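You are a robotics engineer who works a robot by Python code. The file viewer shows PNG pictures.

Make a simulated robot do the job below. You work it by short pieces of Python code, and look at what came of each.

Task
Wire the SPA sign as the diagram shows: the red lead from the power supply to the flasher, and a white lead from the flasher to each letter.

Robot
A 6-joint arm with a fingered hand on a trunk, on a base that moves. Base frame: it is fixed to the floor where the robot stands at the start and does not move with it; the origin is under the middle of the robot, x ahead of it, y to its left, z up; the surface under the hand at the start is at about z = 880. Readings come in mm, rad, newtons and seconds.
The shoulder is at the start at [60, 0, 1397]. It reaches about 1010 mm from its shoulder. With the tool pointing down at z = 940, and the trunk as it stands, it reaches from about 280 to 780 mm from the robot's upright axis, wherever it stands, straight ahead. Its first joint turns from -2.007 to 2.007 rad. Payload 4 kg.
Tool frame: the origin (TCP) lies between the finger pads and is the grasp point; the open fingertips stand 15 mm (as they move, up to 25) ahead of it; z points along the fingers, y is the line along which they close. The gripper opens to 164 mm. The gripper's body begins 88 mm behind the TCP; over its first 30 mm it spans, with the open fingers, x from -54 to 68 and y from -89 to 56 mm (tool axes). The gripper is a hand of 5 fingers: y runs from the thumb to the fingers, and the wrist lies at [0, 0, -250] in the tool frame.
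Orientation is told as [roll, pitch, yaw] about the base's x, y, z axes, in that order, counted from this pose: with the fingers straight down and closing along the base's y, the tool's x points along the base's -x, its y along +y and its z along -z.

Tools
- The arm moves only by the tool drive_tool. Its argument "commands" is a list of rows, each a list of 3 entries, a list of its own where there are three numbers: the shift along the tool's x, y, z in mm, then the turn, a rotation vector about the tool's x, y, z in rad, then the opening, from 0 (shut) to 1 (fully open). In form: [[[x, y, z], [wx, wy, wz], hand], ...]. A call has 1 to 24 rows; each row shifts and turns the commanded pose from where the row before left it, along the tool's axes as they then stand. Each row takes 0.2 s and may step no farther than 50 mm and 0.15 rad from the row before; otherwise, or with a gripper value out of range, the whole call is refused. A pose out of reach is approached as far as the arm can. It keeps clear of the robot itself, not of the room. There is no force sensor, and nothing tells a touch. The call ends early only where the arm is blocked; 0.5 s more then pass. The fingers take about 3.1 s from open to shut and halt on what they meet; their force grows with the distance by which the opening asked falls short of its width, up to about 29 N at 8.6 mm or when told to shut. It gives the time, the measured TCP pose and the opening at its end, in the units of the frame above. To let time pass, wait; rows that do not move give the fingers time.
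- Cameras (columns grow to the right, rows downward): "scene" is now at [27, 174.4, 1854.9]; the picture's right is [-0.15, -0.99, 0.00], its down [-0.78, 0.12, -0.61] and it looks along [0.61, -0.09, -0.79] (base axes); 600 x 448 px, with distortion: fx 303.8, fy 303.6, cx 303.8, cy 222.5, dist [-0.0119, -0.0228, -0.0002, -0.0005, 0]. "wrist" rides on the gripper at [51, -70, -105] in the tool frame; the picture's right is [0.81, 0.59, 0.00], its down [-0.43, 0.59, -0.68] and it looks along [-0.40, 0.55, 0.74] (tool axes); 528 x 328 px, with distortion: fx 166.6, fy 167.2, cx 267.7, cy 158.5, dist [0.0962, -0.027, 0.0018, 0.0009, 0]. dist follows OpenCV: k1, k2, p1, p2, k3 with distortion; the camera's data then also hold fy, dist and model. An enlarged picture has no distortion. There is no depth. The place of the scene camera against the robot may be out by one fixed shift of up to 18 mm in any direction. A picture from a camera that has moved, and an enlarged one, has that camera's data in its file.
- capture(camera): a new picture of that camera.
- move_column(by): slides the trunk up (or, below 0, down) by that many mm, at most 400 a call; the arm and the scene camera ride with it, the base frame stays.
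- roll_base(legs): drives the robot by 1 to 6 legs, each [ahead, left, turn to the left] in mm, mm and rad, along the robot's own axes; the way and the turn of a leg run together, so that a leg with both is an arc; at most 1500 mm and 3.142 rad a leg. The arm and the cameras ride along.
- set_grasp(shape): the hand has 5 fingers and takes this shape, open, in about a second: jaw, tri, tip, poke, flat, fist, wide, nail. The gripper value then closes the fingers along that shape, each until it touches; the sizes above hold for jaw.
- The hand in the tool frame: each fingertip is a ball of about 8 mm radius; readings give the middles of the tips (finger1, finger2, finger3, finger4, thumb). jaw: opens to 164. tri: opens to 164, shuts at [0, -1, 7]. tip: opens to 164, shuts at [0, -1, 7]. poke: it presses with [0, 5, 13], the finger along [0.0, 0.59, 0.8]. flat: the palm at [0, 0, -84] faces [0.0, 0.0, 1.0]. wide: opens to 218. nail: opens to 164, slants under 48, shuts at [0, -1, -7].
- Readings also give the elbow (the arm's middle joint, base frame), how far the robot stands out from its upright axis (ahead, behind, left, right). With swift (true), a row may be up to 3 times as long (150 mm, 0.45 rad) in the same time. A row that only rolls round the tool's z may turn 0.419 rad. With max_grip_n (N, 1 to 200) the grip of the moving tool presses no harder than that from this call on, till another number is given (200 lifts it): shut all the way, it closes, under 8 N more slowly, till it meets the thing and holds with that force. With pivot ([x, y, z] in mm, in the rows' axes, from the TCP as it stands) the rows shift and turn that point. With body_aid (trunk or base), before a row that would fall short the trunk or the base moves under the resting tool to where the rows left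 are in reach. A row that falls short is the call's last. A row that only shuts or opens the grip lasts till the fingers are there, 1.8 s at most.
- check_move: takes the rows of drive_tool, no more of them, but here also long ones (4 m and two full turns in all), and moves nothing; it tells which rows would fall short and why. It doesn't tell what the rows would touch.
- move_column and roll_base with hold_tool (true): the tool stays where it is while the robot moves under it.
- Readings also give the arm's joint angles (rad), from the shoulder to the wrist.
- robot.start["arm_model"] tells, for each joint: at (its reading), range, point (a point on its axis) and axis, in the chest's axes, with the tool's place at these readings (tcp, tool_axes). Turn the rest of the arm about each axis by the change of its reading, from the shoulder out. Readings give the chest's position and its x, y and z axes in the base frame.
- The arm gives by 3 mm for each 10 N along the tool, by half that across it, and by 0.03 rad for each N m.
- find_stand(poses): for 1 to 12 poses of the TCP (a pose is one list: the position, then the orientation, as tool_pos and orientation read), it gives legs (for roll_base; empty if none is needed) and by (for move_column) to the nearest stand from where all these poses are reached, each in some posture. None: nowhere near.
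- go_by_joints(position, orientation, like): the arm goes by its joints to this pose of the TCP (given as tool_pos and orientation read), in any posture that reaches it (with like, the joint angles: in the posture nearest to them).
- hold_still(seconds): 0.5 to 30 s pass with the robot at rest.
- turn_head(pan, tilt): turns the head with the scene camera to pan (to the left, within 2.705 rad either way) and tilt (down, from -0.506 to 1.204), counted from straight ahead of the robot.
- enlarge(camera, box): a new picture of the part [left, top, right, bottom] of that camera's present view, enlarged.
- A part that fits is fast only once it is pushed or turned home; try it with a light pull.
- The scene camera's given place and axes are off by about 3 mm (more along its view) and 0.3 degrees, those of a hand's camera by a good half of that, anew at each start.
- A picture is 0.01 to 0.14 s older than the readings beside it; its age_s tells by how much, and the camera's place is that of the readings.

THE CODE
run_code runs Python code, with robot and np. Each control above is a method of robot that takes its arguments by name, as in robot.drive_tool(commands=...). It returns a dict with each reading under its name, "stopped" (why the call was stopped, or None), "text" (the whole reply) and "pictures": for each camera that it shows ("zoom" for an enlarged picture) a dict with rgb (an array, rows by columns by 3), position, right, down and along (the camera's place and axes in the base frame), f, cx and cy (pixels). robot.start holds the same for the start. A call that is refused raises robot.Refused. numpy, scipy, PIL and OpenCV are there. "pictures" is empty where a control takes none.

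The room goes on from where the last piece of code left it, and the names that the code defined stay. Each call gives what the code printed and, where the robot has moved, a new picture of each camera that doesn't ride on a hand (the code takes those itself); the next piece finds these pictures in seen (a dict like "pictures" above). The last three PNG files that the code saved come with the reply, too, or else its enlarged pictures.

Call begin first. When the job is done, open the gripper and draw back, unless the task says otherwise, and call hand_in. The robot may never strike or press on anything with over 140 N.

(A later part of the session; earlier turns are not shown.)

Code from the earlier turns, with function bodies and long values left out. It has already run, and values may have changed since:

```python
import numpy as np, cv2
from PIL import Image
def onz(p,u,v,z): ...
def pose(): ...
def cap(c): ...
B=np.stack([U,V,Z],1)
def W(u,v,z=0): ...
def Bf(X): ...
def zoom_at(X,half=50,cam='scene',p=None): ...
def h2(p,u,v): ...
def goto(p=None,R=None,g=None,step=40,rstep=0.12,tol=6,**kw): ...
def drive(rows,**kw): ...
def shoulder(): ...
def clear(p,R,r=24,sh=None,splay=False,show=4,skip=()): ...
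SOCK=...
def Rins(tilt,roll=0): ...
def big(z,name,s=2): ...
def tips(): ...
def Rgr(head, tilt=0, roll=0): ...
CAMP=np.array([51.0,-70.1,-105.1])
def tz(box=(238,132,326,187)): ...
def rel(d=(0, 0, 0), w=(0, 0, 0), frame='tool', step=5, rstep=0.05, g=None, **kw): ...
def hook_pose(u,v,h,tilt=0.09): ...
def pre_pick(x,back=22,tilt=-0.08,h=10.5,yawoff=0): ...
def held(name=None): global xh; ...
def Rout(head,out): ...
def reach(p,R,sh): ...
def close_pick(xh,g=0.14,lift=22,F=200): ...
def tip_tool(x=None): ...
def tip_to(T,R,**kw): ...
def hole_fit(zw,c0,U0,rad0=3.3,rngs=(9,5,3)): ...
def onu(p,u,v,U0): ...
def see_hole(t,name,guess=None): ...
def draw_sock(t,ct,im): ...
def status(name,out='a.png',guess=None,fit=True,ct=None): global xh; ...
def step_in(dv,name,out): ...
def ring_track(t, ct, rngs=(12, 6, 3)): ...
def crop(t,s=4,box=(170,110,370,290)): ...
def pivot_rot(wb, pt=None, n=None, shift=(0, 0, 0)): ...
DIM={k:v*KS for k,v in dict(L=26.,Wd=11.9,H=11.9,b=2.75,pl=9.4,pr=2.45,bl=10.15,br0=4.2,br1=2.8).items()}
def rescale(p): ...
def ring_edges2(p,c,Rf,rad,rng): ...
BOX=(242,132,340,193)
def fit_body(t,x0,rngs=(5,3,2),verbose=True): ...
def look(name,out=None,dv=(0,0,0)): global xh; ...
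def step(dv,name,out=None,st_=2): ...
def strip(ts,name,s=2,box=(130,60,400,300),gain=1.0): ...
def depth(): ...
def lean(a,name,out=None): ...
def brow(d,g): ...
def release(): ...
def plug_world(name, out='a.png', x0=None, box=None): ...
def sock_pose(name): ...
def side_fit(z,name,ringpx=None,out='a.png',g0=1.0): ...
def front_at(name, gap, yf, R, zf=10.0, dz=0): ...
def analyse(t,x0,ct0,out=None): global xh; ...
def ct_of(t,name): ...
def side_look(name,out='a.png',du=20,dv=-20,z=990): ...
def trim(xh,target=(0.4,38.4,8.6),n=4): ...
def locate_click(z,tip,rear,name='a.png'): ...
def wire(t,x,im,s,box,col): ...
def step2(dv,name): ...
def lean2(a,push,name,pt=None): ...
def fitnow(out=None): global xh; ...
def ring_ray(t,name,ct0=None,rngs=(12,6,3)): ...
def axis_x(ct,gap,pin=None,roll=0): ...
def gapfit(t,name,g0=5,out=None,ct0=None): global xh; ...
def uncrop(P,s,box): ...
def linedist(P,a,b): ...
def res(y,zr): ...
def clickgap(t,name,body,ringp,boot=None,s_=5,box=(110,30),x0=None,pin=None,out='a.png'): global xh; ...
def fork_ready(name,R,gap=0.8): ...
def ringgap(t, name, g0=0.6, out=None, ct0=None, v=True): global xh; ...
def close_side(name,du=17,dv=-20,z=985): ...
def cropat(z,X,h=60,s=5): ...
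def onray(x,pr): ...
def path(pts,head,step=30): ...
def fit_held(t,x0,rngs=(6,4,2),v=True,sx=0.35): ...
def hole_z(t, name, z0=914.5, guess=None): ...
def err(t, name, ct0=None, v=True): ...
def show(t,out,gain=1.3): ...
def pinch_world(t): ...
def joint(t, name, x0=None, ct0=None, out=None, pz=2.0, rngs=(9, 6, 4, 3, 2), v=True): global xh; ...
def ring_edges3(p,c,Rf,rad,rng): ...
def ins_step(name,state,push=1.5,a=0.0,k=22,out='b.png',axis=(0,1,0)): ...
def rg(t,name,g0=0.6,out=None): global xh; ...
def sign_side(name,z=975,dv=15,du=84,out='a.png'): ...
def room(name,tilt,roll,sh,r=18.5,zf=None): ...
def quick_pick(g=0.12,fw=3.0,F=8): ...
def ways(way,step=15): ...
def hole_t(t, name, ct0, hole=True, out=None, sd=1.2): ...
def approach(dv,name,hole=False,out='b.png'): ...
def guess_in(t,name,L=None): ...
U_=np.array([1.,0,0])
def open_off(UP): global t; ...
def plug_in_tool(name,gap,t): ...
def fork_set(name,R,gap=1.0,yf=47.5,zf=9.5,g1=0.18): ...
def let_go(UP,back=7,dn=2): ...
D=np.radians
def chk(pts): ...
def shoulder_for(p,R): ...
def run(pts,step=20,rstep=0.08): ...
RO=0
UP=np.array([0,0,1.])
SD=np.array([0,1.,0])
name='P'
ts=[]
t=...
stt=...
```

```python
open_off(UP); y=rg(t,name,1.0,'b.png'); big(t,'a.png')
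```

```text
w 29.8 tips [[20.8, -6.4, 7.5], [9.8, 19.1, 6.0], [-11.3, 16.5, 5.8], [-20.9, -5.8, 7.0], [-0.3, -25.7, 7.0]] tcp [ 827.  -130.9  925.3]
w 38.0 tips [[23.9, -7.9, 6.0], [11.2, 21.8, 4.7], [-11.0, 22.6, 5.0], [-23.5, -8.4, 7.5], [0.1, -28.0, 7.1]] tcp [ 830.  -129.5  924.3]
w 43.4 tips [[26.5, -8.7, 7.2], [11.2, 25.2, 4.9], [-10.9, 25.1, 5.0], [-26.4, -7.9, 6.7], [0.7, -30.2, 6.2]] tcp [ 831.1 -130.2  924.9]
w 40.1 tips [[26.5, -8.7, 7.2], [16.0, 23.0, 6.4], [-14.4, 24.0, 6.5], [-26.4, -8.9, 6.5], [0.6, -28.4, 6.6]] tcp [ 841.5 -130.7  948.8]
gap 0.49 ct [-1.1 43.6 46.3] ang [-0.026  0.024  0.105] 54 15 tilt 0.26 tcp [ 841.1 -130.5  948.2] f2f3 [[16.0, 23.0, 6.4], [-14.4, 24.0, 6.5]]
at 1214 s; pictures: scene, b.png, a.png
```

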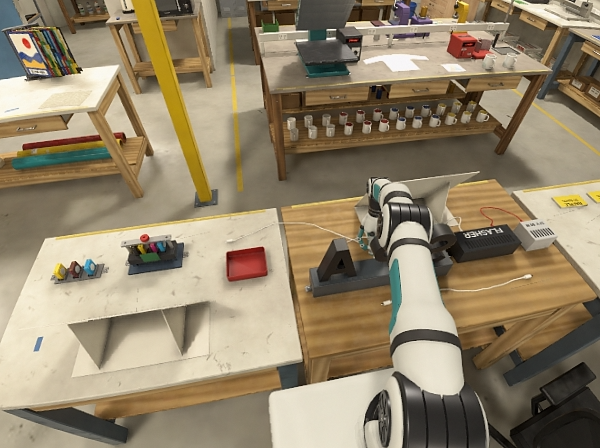

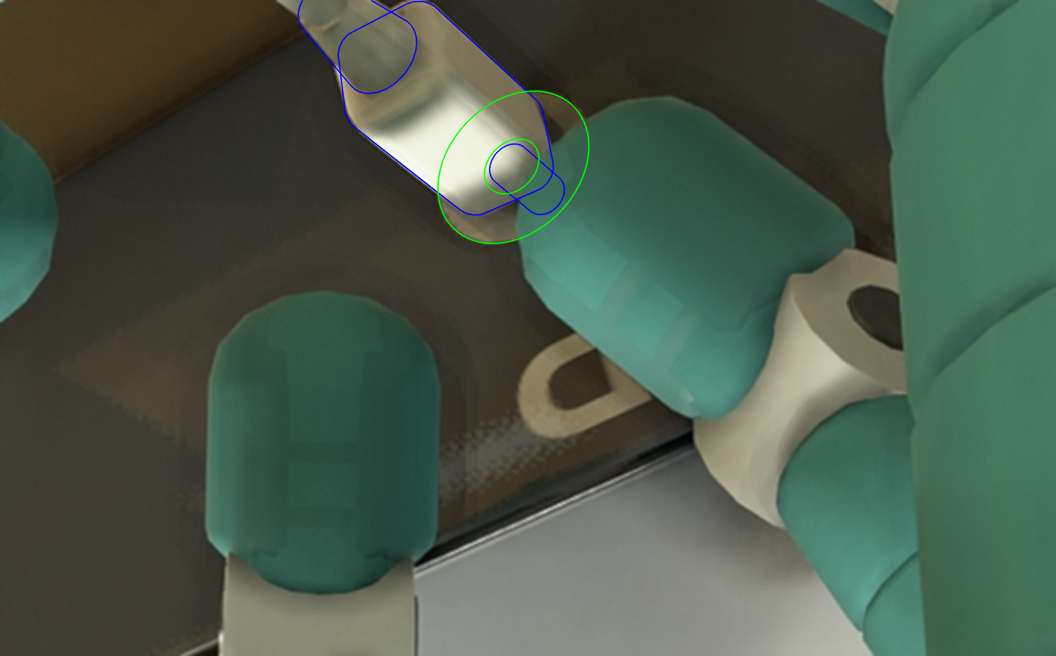

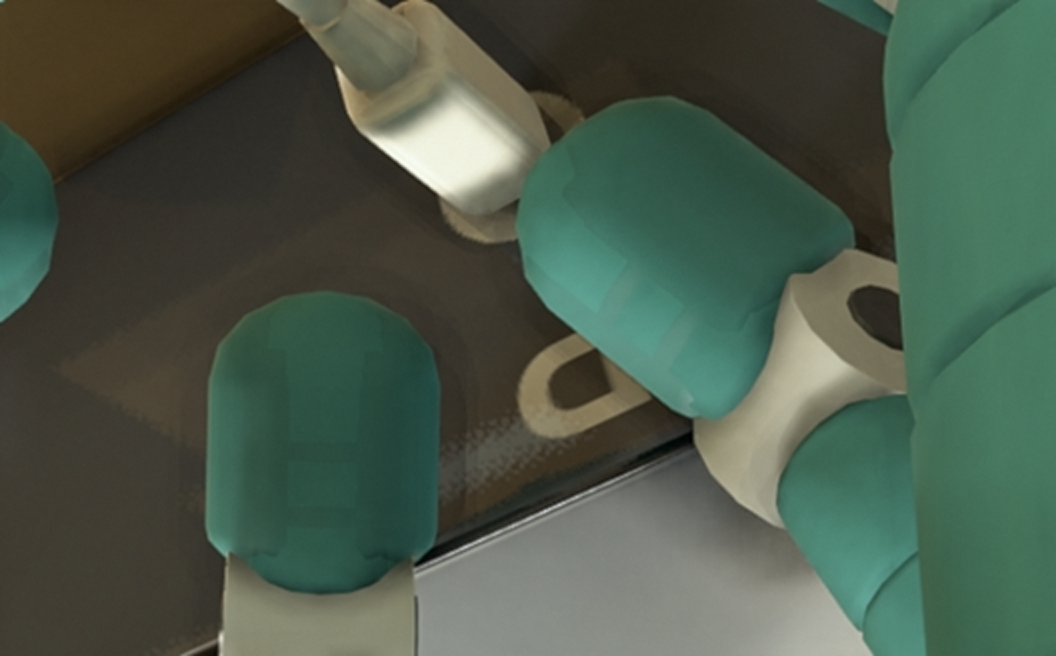

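```python
t=fork_set(name,Rins(0.2,RO),0.5,yf=47,zf=8.5); big(t,'a.png')
drive([brow(-U_*1.5-UP*0.8,0.14),brow(-U_*2,0.085),brow([0,0,0],0.085)],max_grip_n=3); t=tz(BOX); ts.append(t); tips(); y=rg(t,name,0.5,'c.png')
```

```text
[('sign', 'f2', 13.2), ('letters', 'f2', 14.1), ('table', 'th', 41.4)]
in hand [ 1.611 38.899 32.931  0.021  0.291 -0.009] tip [ 1.424 47.731 35.573] 49 (49, 0.02529723045584513)
pred [ 0.52  45.92  38.439] on ray [-0.727 44.058 39.464] target [ 0.5   47.    14.784]
in hand [ 3.066 41.28  18.846 -0.015  0.167 -0.009] tip [ 3.201 50.372 20.376] 58 (59, 0.06664360481653936)
pred [ 2.239 45.776 21.926] on ray [ 1.596 44.696 22.648] target [ 0.5   47.    14.784]
in hand [ 0.091 48.704 15.41  -0.094 -0.018  0.233] tip [ 0.959 57.883 15.241] 46 (56, 0.22257782371358426)
pred [ 0.598 47.692 15.147] on ray [ 0.38  48.028 14.724] target [ 0.5   47.    14.784]
w 23.7 tips [[14.0, -5.0, 4.5], [11.6, 13.0, 5.5], [-11.2, 12.0, 5.4], [-13.6, -4.6, 5.0], [0.4, -17.7, 5.9]] tcp [ 832.9 -128.4  918.7]
gap 1.95 ct [ 0.9 45.4 13.8] ang [-0.006  0.02   0.056] 26 13 tilt 0.198 tcp [ 831.9 -127.9  919. ] f2f3 [[11.6, 13.0, 5.5], [-11.2, 12.0, 5.4]]
at 1220 s; pictures: scene, b.png, a.png, c.png
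```

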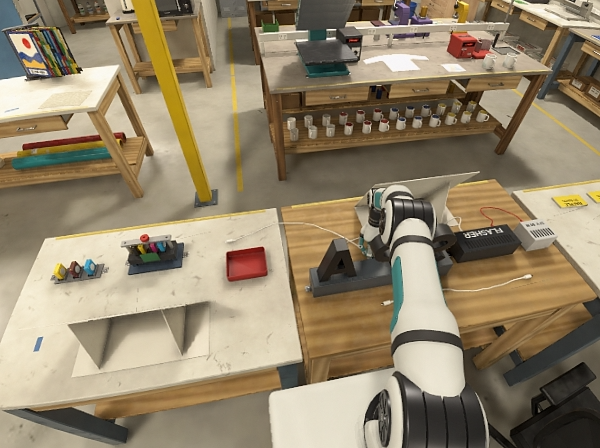

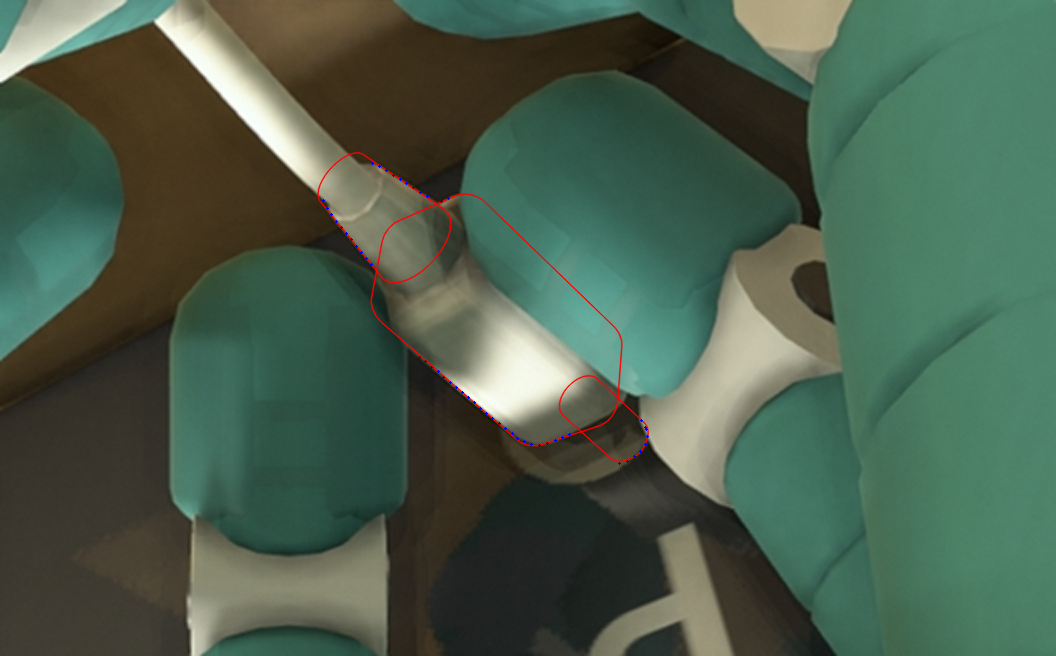

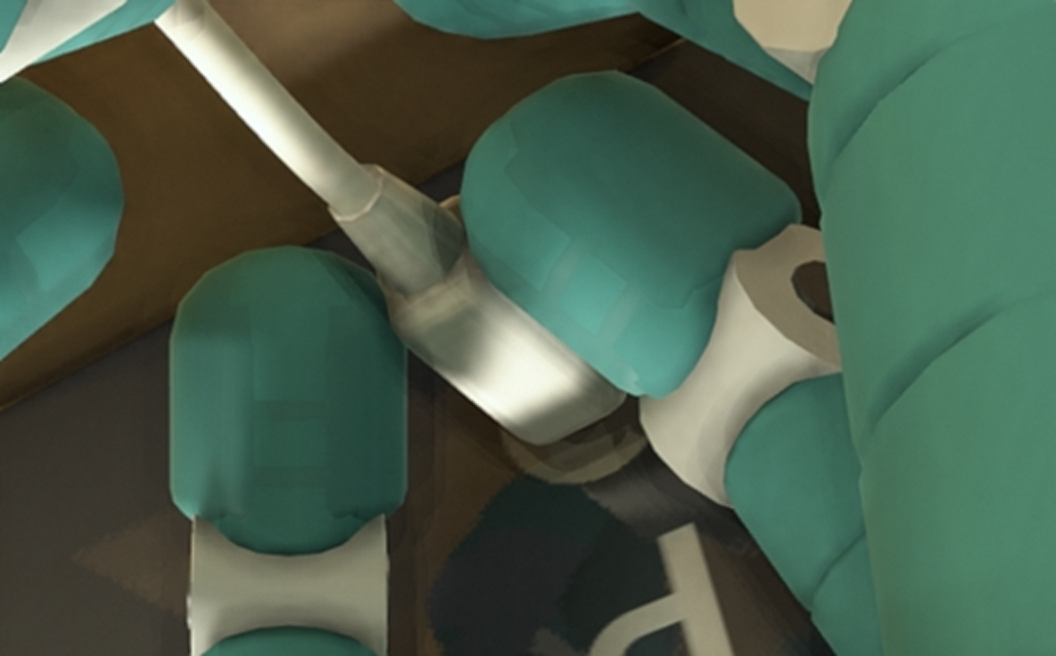

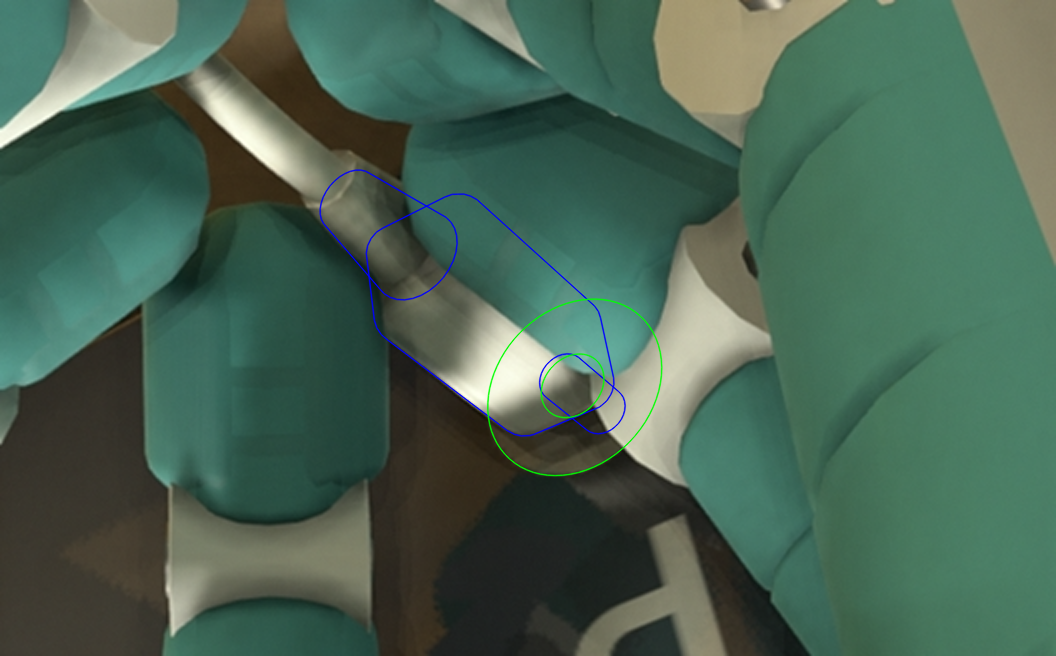

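```python
g=1.0; n0=len(ts)
for i in range(4):
    rel(-U_*2.2,frame='bench',step=2.5); t=tz(BOX); ts.append(t); y=rg(t,name,0.5)
for dv in [-U_+UP*1.5,-U_*0.5-SD*2+UP*0.5,SD*4,-SD*2+UP*0.5]:
    rel(dv,frame='bench',step=2.5); t=tz(BOX); ts.append(t); y=rg(t,name,0.0,'b.png')
strip(ts[n0-1:],'c.png',2,(130,60,400,300))
```

```text
gap 1.9 ct [ 0.6 44.1 13.5] ang [-0.007  0.025  0.052] 23 12 tilt 0.198 tcp [ 830.7 -129.2  918.2] f2f3 [[11.5, 11.6, 5.0], [-11.1, 11.7, 4.9]]
gap 1.87 ct [ 1.2 42.1 12.8] ang [-0.008  0.028  0.051] 26 13 tilt 0.197 tcp [ 828.4 -127.   918.8] f2f3 [[11.1, 10.0, 5.2], [-11.4, 10.1, 3.6]]
gap 1.18 ct [ 0.7 40.9 14. ] ang [-0.016  0.052  0.087] 23 15 tilt 0.196 tcp [ 827.1 -128.7  920. ] f2f3 [[11.7, 10.3, 4.5], [-10.8, 9.7, 4.1]]
gap 1.04 ct [ 0.6 39.6 13.5] ang [-0.014  0.043  0.067] 23 14 tilt 0.196 tcp [ 826.2 -128.4  919.5] f2f3 [[11.2, 9.4, 4.0], [-10.8, 9.7, 4.1]]
gap 0.11 ct [ 0.3 38.5 14.7] ang [-0.02   0.064  0.088] 24 15 tilt 0.194 tcp [ 825.6 -129.3  919.8] f2f3 [[11.2, 9.4, 4.0], [-10.6, 8.1, 4.3]]
gap -0.33 ct [-0.9 37.6 15.1] ang [-0.011  0.036  0.096] 22 18 tilt 0.191 tcp [ 824.4 -131.1  921.8] f2f3 [[11.2, 9.4, 4.0], [-11.5, 8.1, 2.8]]
gap -0.11 ct [ 1.2 36.8 14.7] ang [-0.013  0.041  0.106] 23 14 tilt 0.194 tcp [ 822.9 -127.6  922.4] f2f3 [[13.3, 8.5, 3.7], [-11.7, 8.8, 4.0]]
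gap -0.05 ct [ 0.8 36.4 14.9] ang [-0.01   0.034  0.088] 23 13 tilt 0.195 tcp [ 822.6 -127.9  922.8] f2f3 [[13.3, 8.5, 3.7], [-11.0, 8.7, 4.3]]
at 1229 s; pictures: scene, b.png, c.png
```

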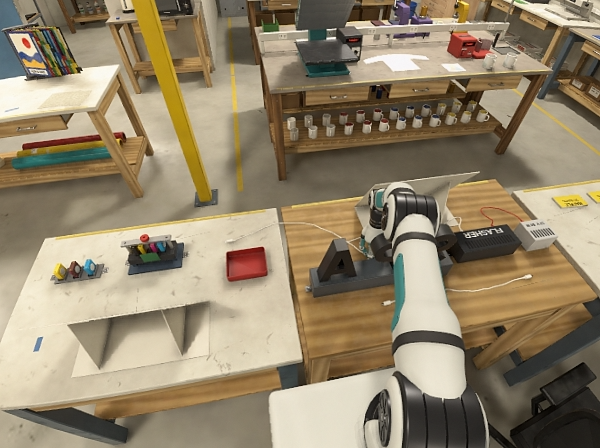

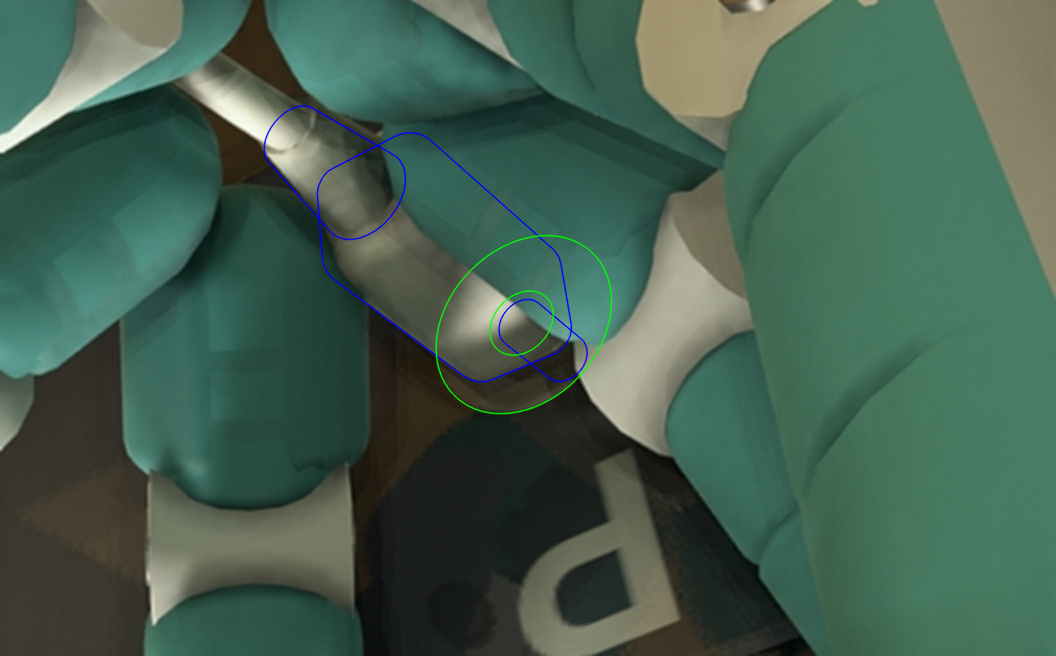

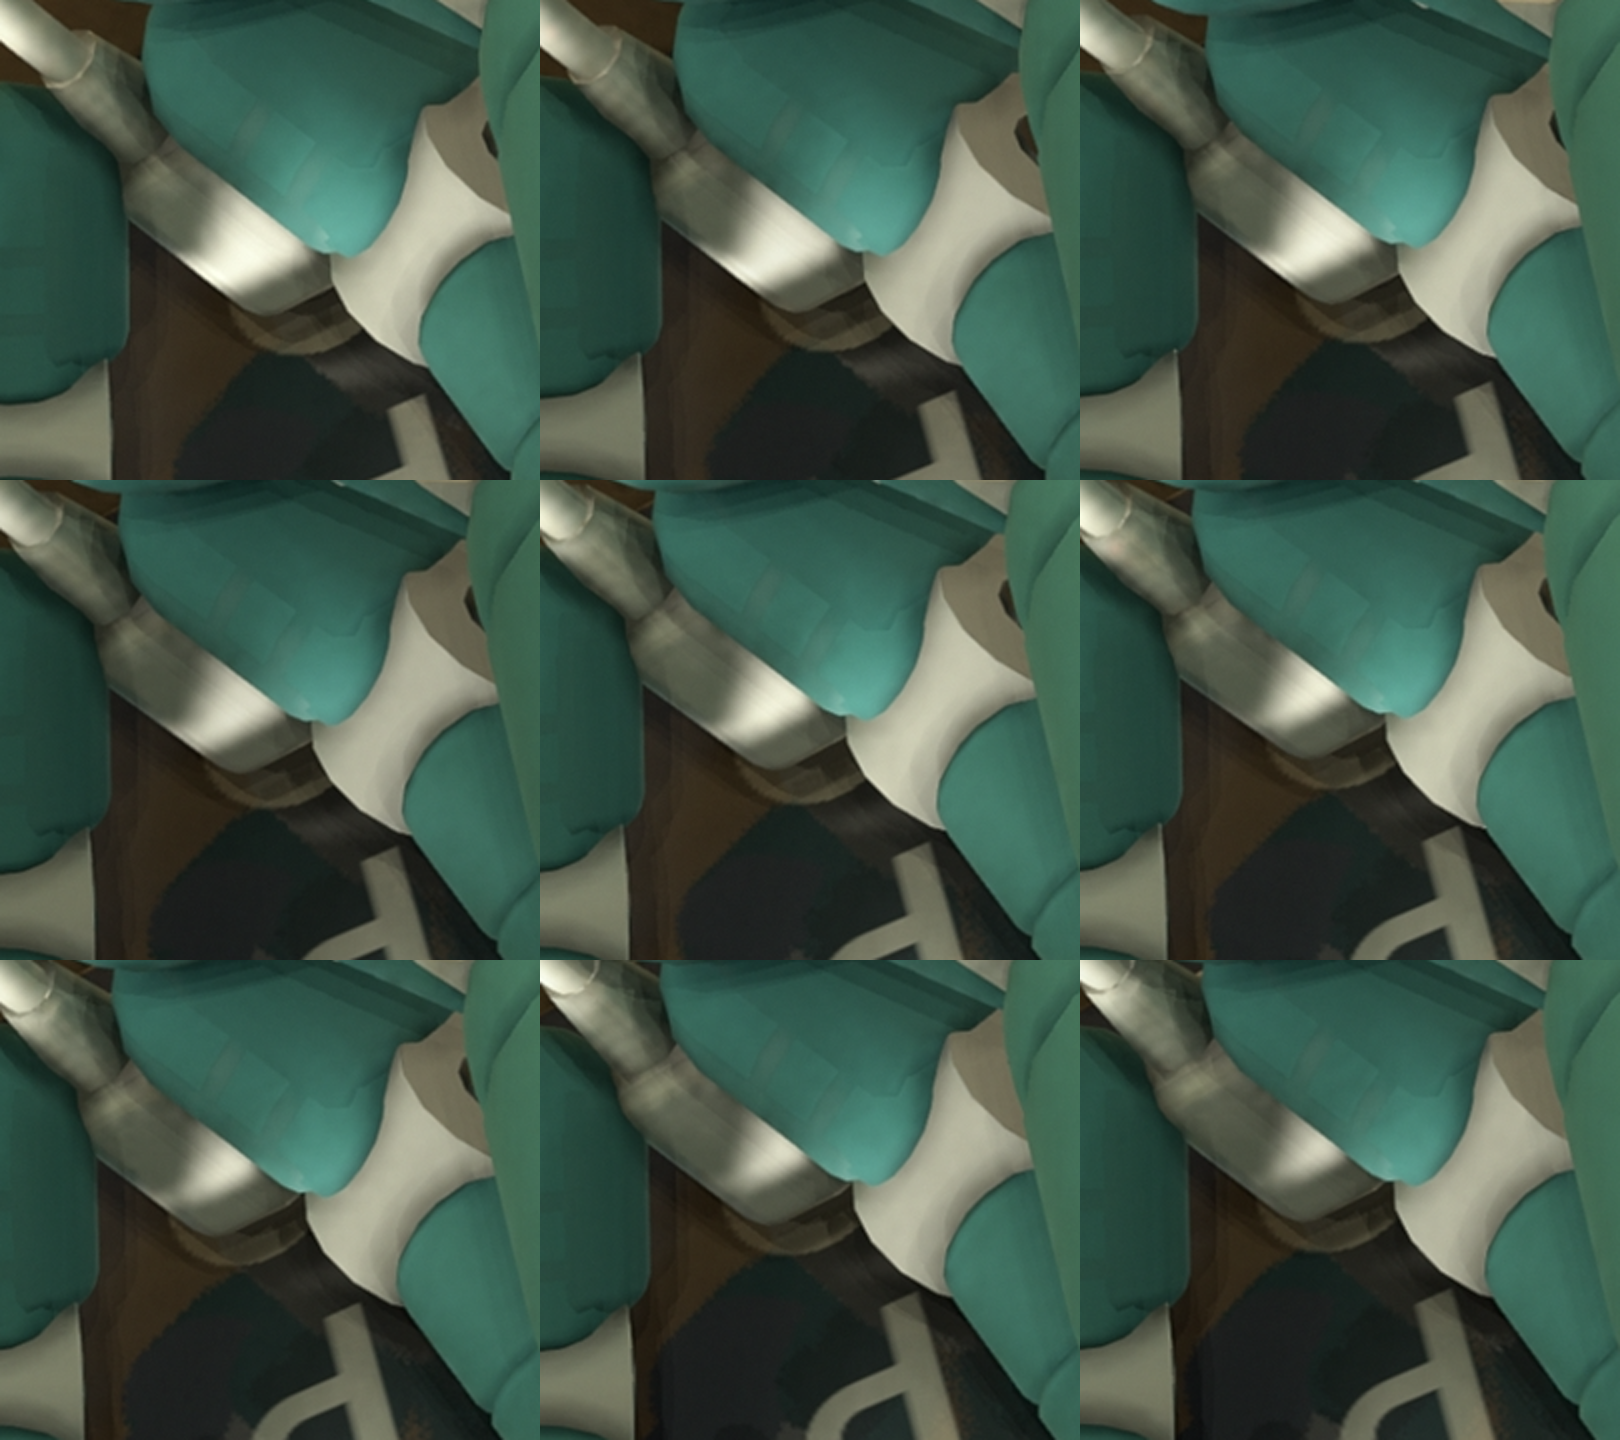

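```python
let_go(UP); t=tz(BOX); y=rg(t,name,0.0,'b.png')
def sign_side_b(name,z=975,dv=-15,du=86,out='a.png'):
    c=np.array(SOCK[name],float); R=Rgr(D(-8)); p=np.array([c[0]+du,c[1]+dv,z]); cl=clear(p,R,28,shoulder_for(p,R)); print(cl); assert cl[0][2]>4
    goto(W(*p),R,step=12,rstep=0.1)
    w=cap('wrist'); print('cam',Bf(w['position'])); zz=zoom_at(W(c[0]+15,c[1],c[2]),40,'wrist',w); big(zz,out); return zz
pts=[((858,-110,985),Rins(0.1)),((872,-70,990),Rgr(D(-140),0)),((878,-70,990),Rgr(D(-80),0)),((880,-110,985),Rgr(D(-30),0))]
for p_,R_ in pts: print(clear(p_,R_,28,shoulder_for(p_,R_),show=3))
run(pts,step=12,rstep=0.1); zz=sign_side_b('P'); w=cap('wrist'); big(w,'c.png')
```

```text
w 20.6 tips [[13.0, -5.8, 4.8], [13.2, 11.8, 5.9], [-12.1, 12.4, 4.9], [-13.0, -3.9, 4.7], [-0.3, -15.7, 4.8]] tcp [ 828.7 -129.1  919.3]
w 39.9 tips [[26.6, -8.0, 6.2], [16.9, 22.9, 6.3], [-17.3, 21.9, 6.6], [-25.5, -9.1, 6.5], [0.9, -28.9, 6.6]] tcp [ 840.8 -128.2  943.4]
gap 2.07 ct [ 1.8 46.9 38.4] ang [0.003 0.008 0.061] 49 14 tilt 0.199 tcp [ 839.8 -128.5  943.6] f2f3 [[16.9, 22.9, 6.3], [-17.3, 21.9, 6.6]]
[('card', 'cam', 26.9), ('letters', 'f3', 28.9), ('sign', 'f2', 48.3)]
[('letters', 'f3', 28.3), ('sign', 'f3', 54.2), ('card', 'cam', 63.1)]
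[('letters', 'f4', 34.7), ('sign', 'f4', 58.8), ('card', 'palm', 73.2)]
[('letters', 'th', 43.7), ('card', 'palm', 55.2), ('sign', 'th', 61.3)]
[('letters', 'cam', 5.9), ('sign', 'th', 43.5), ('card', 'palm', 63.1), ('table', 'f1', 79.5)]
cam [ 807.322  -83.309 1080.2  ]
at 1243 s; pictures: scene, b.png, a.png, c.png
```

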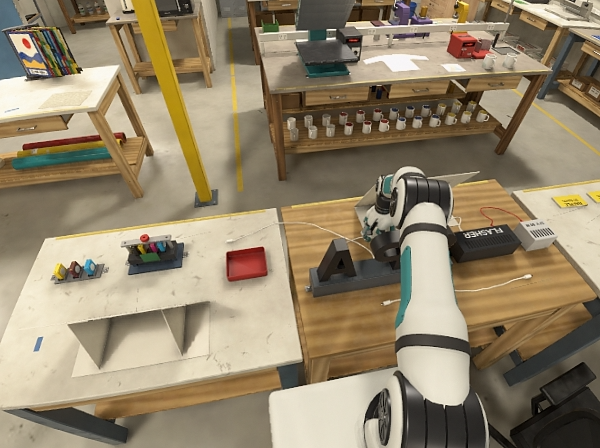

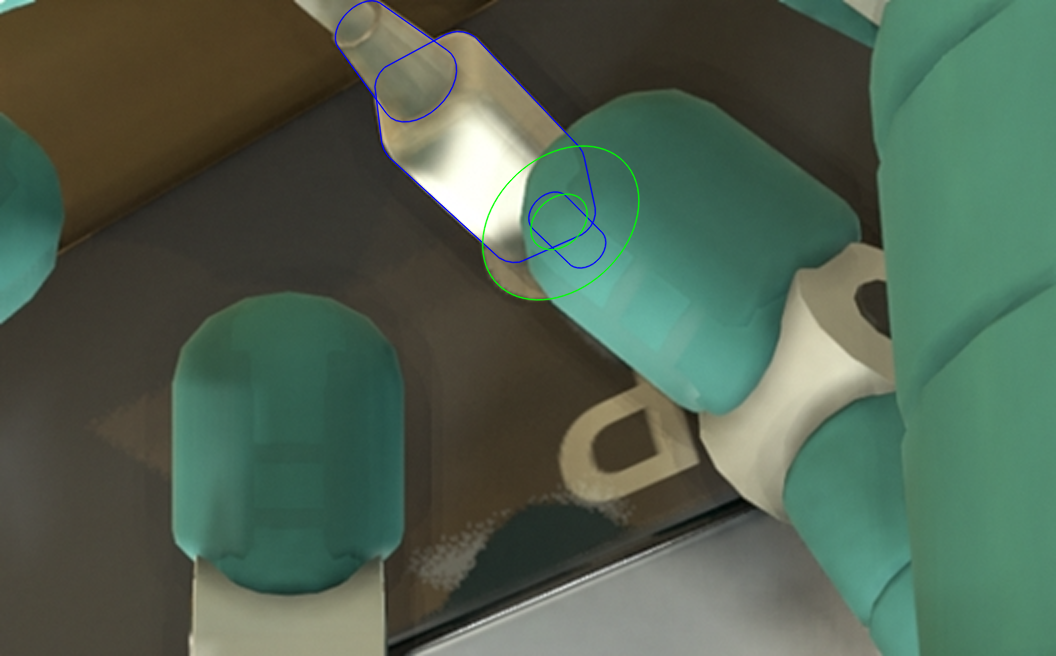

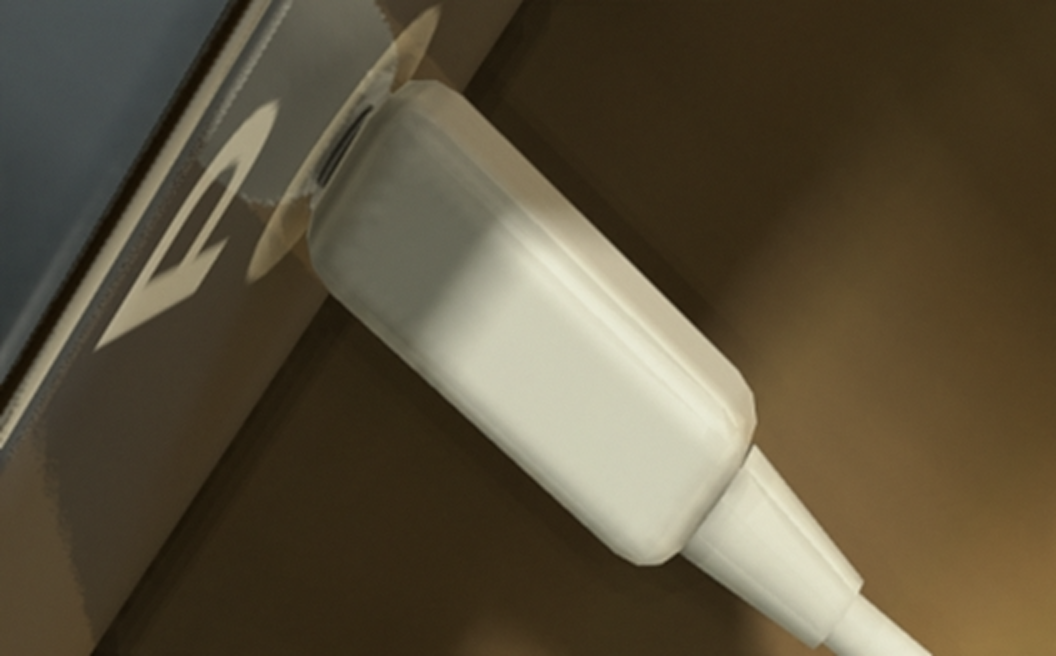

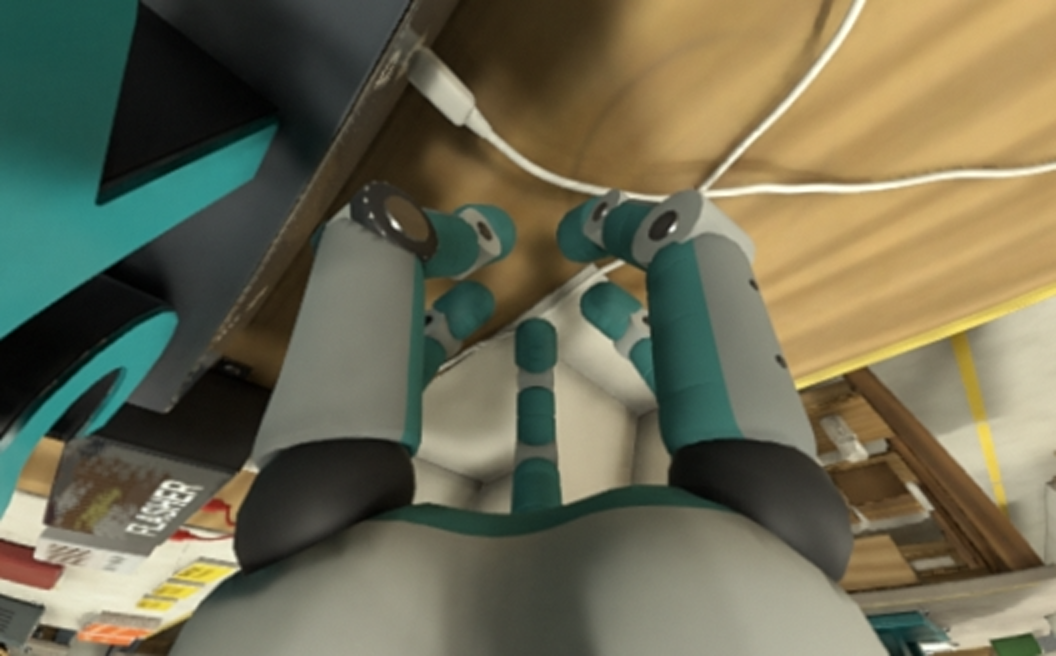

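```python
zP=zz; xP=side_fit(zP,'P',out='b.png',g0=1.0)
rel((6,0,10),frame='bench',step=5); goto(W(880,25,985),step=15); zA=sign_side_b('A'); xA=side_fit(zA,'A',out='c.png',g0=0.5)
```

```text
side fit [2.55  0.104 0.015 0.058 1.662 8.029] (185, 0.054818928942179226) front face [ 787.036 -127.799  921.963]
[('letters', 'cam', 5.6), ('sign', 'th', 43.3), ('table', 'f1', 79.5), ('card', 'palm', 150.5)]
cam [ 807.951   84.607 1080.6  ]
side fit [ 3.166 -0.387  0.112  0.168 -1.305  0.115] (190, 0.2803073084067871) front face [787.113  38.924 916.111]
at 1248 s; pictures: scene, b.png, a.png, c.png
```

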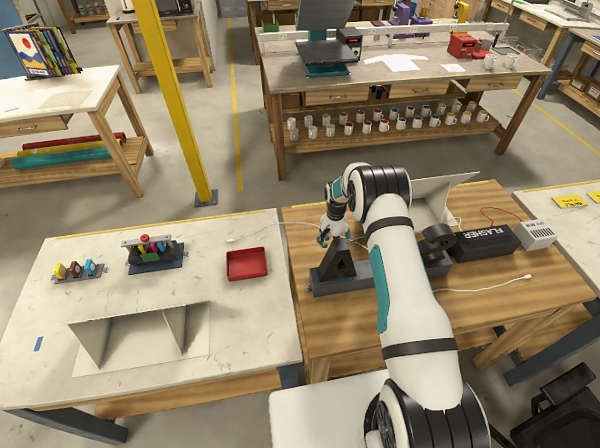

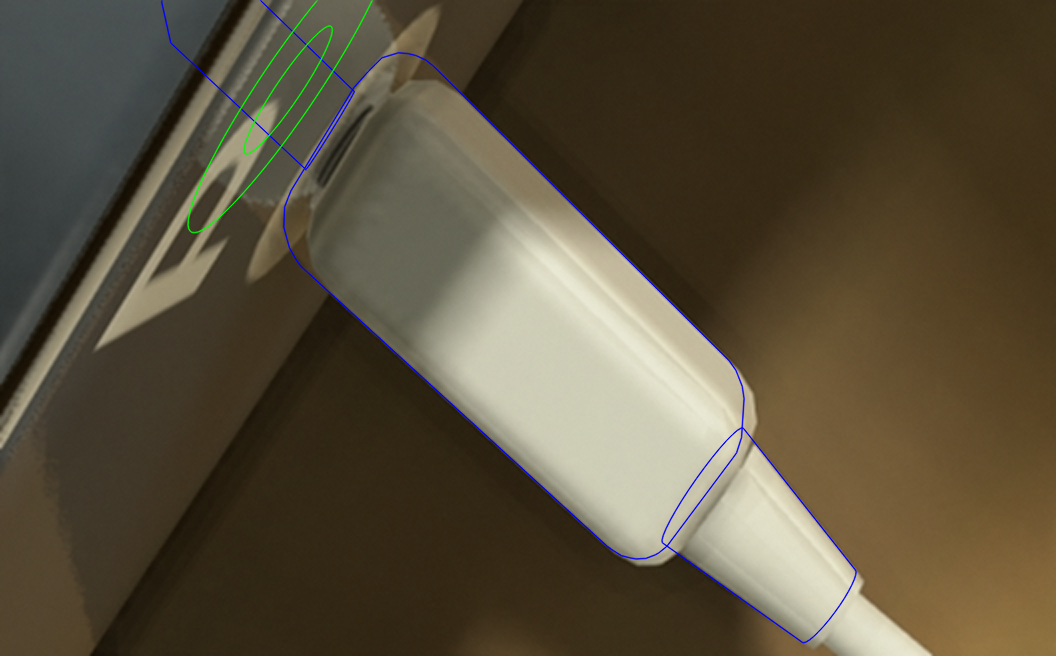

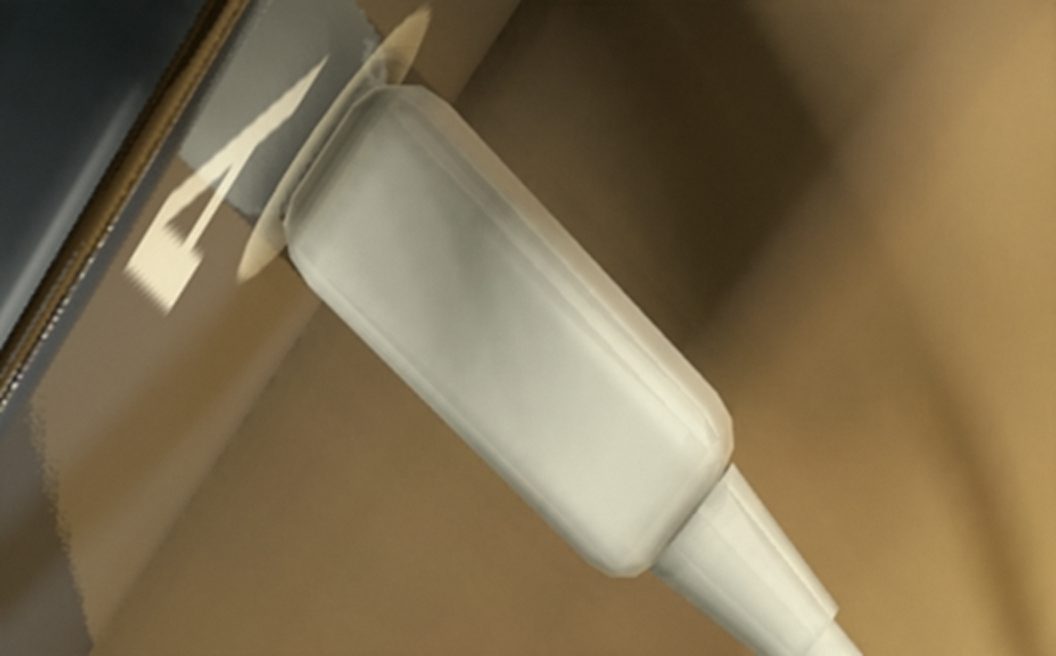

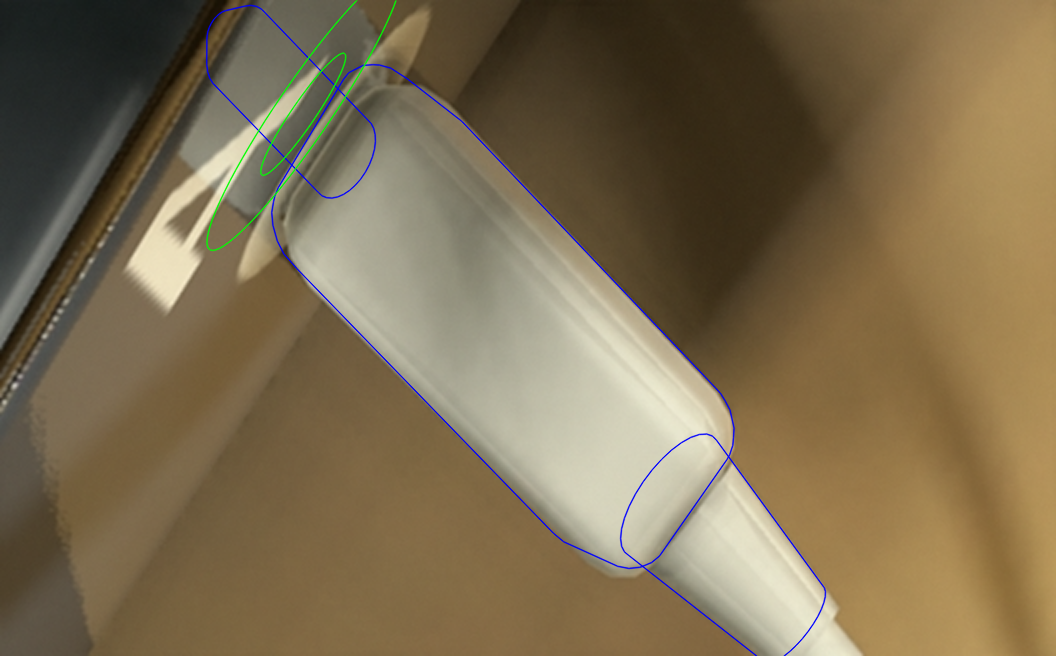

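```python
for nm,zq,r1,r2,b1,b2 in [('P',zP,(248,281),(440,7),(863,585),(820,646)),('A',zA,(238,280),(432,8),(838,612),(797,657))]:
    f=lambda q: Bf(onz(*h2(zq,*q),914.5))
    print(nm,f(r1).round(2),f(r2).round(2),'boot end',((f(b1)+f(b2))/2).round(2),'len',((f(b1)+f(b2))/2-(f(r1)+f(r2))/2).round(2),'model',DIM['L']+DIM['bl'])
Image.fromarray(np.hstack([crop(zP,6,(100,0,240,160)),crop(zA,6,(100,0,240,160))])).save('a.png')
```

```text
P [ 786.67 -139.82  914.5 ] [ 787.35 -120.49  914.5 ] boot end [ 823.65 -128.1   914.5 ] len [36.64  2.06  0.  ] model 35.46315
A [785.76  28.75 914.5 ] [786.59  47.91 914.5 ] boot end [822.45  39.11 914.5 ] len [36.27  0.78  0.  ] model 35.46315
at 1248 s; pictures: a.png
```

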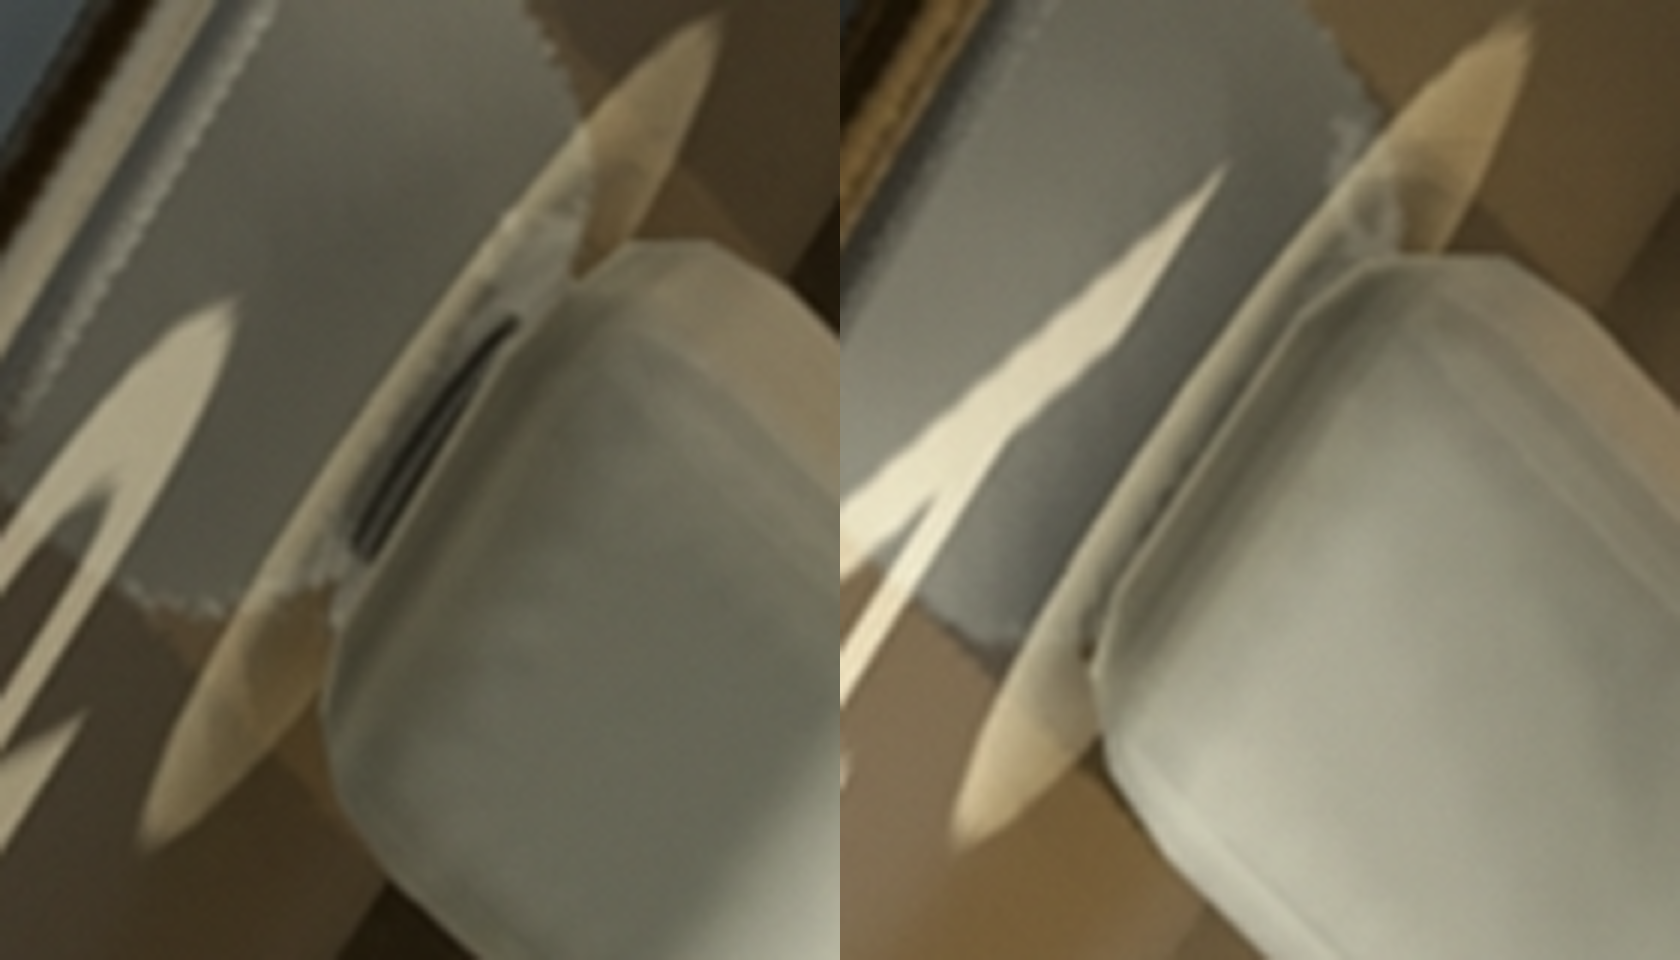

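```python
def top_look(name,ucam=792,z=1048,dv=-10,head=-8):
    c=np.array(SOCK[name],float); R=Rgr(D(head)); off=(B.T@R)@CAMP; p=np.array([ucam-off[0],c[1]+dv,z]); cl=clear(p,R,28,shoulder_for(p,R)); print(p,cl); assert cl[0][2]>4
    goto(W(*p),R,step=12,rstep=0.1)
    w=cap('wrist'); print('cam',Bf(w['position'])); return zoom_at(W(c[0]+12,c[1],c[2]),32,'wrist',w)
goto(W(882,25,1050),step=15); zA2=top_look('A'); zP2=top_look('P')
big(zA2,'a.png'); big(zP2,'b.png')
```

```text
[ 854.32   29.9  1048.  ] [('letters', 'th', 11.1), ('sign', 'th', 89.7), ('card', 'f3', 150.1), ('table', 'f1', 152.5)]
cam [ 793.12   89.79 1153.9 ]
[ 854.32 -139.5  1048.  ] [('letters', 'th', 11.1), ('card', 'palm', 60.6), ('sign', 'th', 89.7), ('table', 'f1', 152.5)]
cam [ 791.902  -78.677 1149.9  ]
at 1254 s; pictures: scene, a.png, b.png
```

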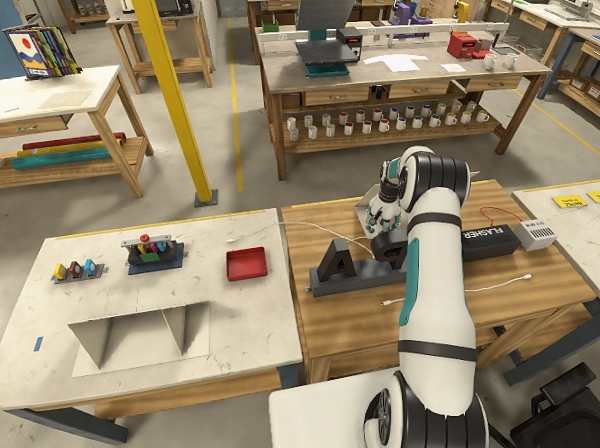

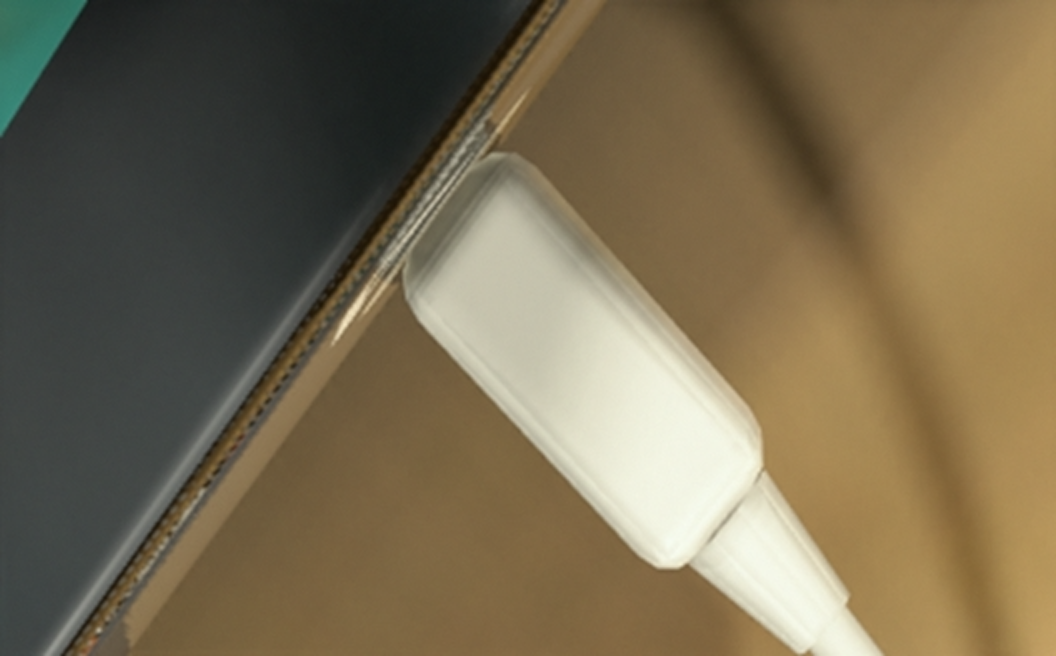

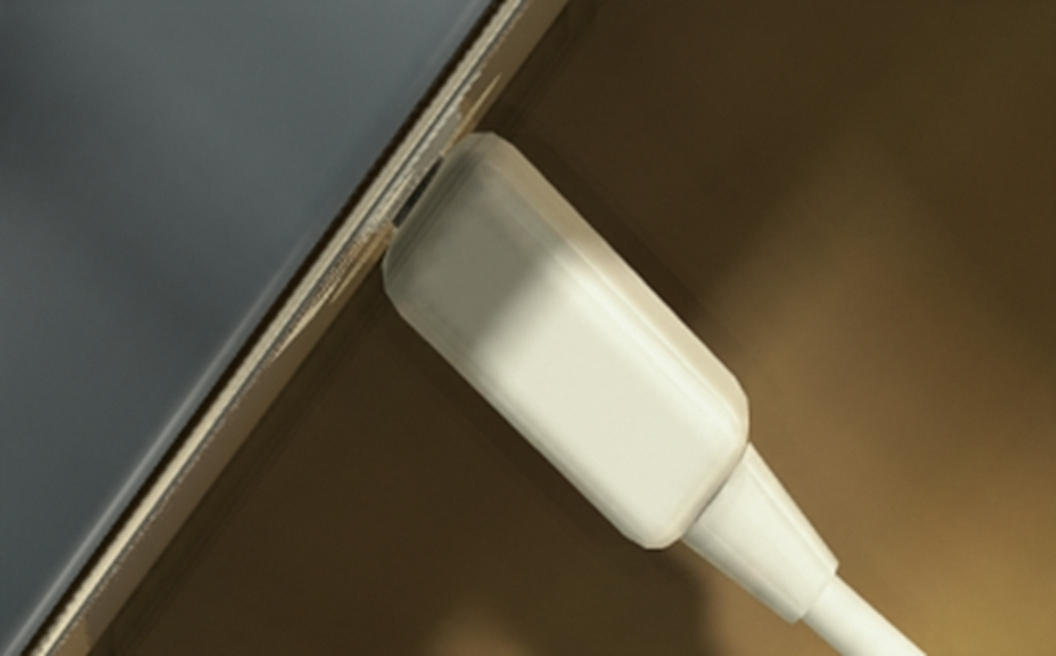

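```python
pts=[((880,-110,1040),Rgr(D(-20),0)),((880,-90,990),Rgr(D(-40),0)),((878,-70,990),Rgr(D(-80),0)),((872,-70,990),Rgr(D(-140),0)),((858,-110,985),Rins(0.1)),((848,-129,960),Rins(0.22))]
for p_,R_ in pts: print(clear(p_,R_,28,shoulder_for(p_,R_),show=2))
run(pts,step=12,rstep=0.1)
t=fork_set(name,Rins(0.26,RO),0.5,yf=47,zf=8.0); big(t,'a.png')
drive([brow(-U_*1.5-UP*0.8,0.14),brow(-U_*2,0.085),brow([0,0,0],0.085)],max_grip_n=3); t=tz(BOX); ts.append(t); tips(); y=rg(t,name,0.5,'c.png'); print(clear(Bf(pose()[0]),pose()[1],17,shoulder()))
```

```text
[('letters', 'th', 39.6), ('card', 'palm', 39.6)]
[('letters', 'f4', 44.7), ('card', 'palm', 61.3)]
[('letters', 'f4', 34.7), ('sign', 'f4', 58.8)]
[('letters', 'f3', 28.3), ('sign', 'f3', 54.2)]
[('card', 'cam', 26.9), ('letters', 'f3', 28.9)]
[('letters', 'f2', 24.2), ('sign', 'f2', 28.8)]
[('sign', 'f2', 14.7), ('letters', 'f2', 17.5), ('card', 'wrist', 26.9)]
in hand [ 1.176 39.45  33.385 -0.012  0.225  0.028] tip [ 1.286 48.438 35.445] 55 (55, 0.026431523827246055)
pred [ 0.082 44.043 37.465] on ray [-0.486 43.104 38.004] target [ 0.5   47.    16.247]
in hand [ 1.379 41.506 20.693 -0.019  0.211  0.019] tip [ 1.55  50.521 22.628] 54 (54, 0.04929952262624676)
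pred [-0.166 45.761 25.919] on ray [-0.572 45.895 25.639] target [ 0.5   47.    16.247]
in hand [ 4.33  34.859  5.106  0.086  0.377 -0.292] tip [ 3.597 43.4    8.503] 40 (44, 0.26032472765199216)
pred [-0.122 45.57  15.848] on ray [-0.304 45.28  16.048] target [ 0.5   47.    16.247]
w 25.0 tips [[14.6, -4.5, 4.4], [13.0, 13.8, 6.4], [-11.5, 14.4, 6.0], [-14.2, -4.9, 5.1], [0.3, -19.6, 6.1]] tcp [ 831.7 -128.6  914.7]
gap 1.26 ct [-0.1 45.1 14.5] ang [-0.033 -0.033  0.102] 31 7 tilt 0.253 tcp [ 831.2 -129.2  915.3] f2f3 [[13.0, 13.8, 6.4], [-11.5, 14.4, 6.0]]
[('sign', 'f3', 10.0), ('table', 'th', 15.1), ('letters', 'f3', 15.7), ('card', 'wrist', 23.5)]
at 1268 s; pictures: scene, b.png, a.png, c.png
```

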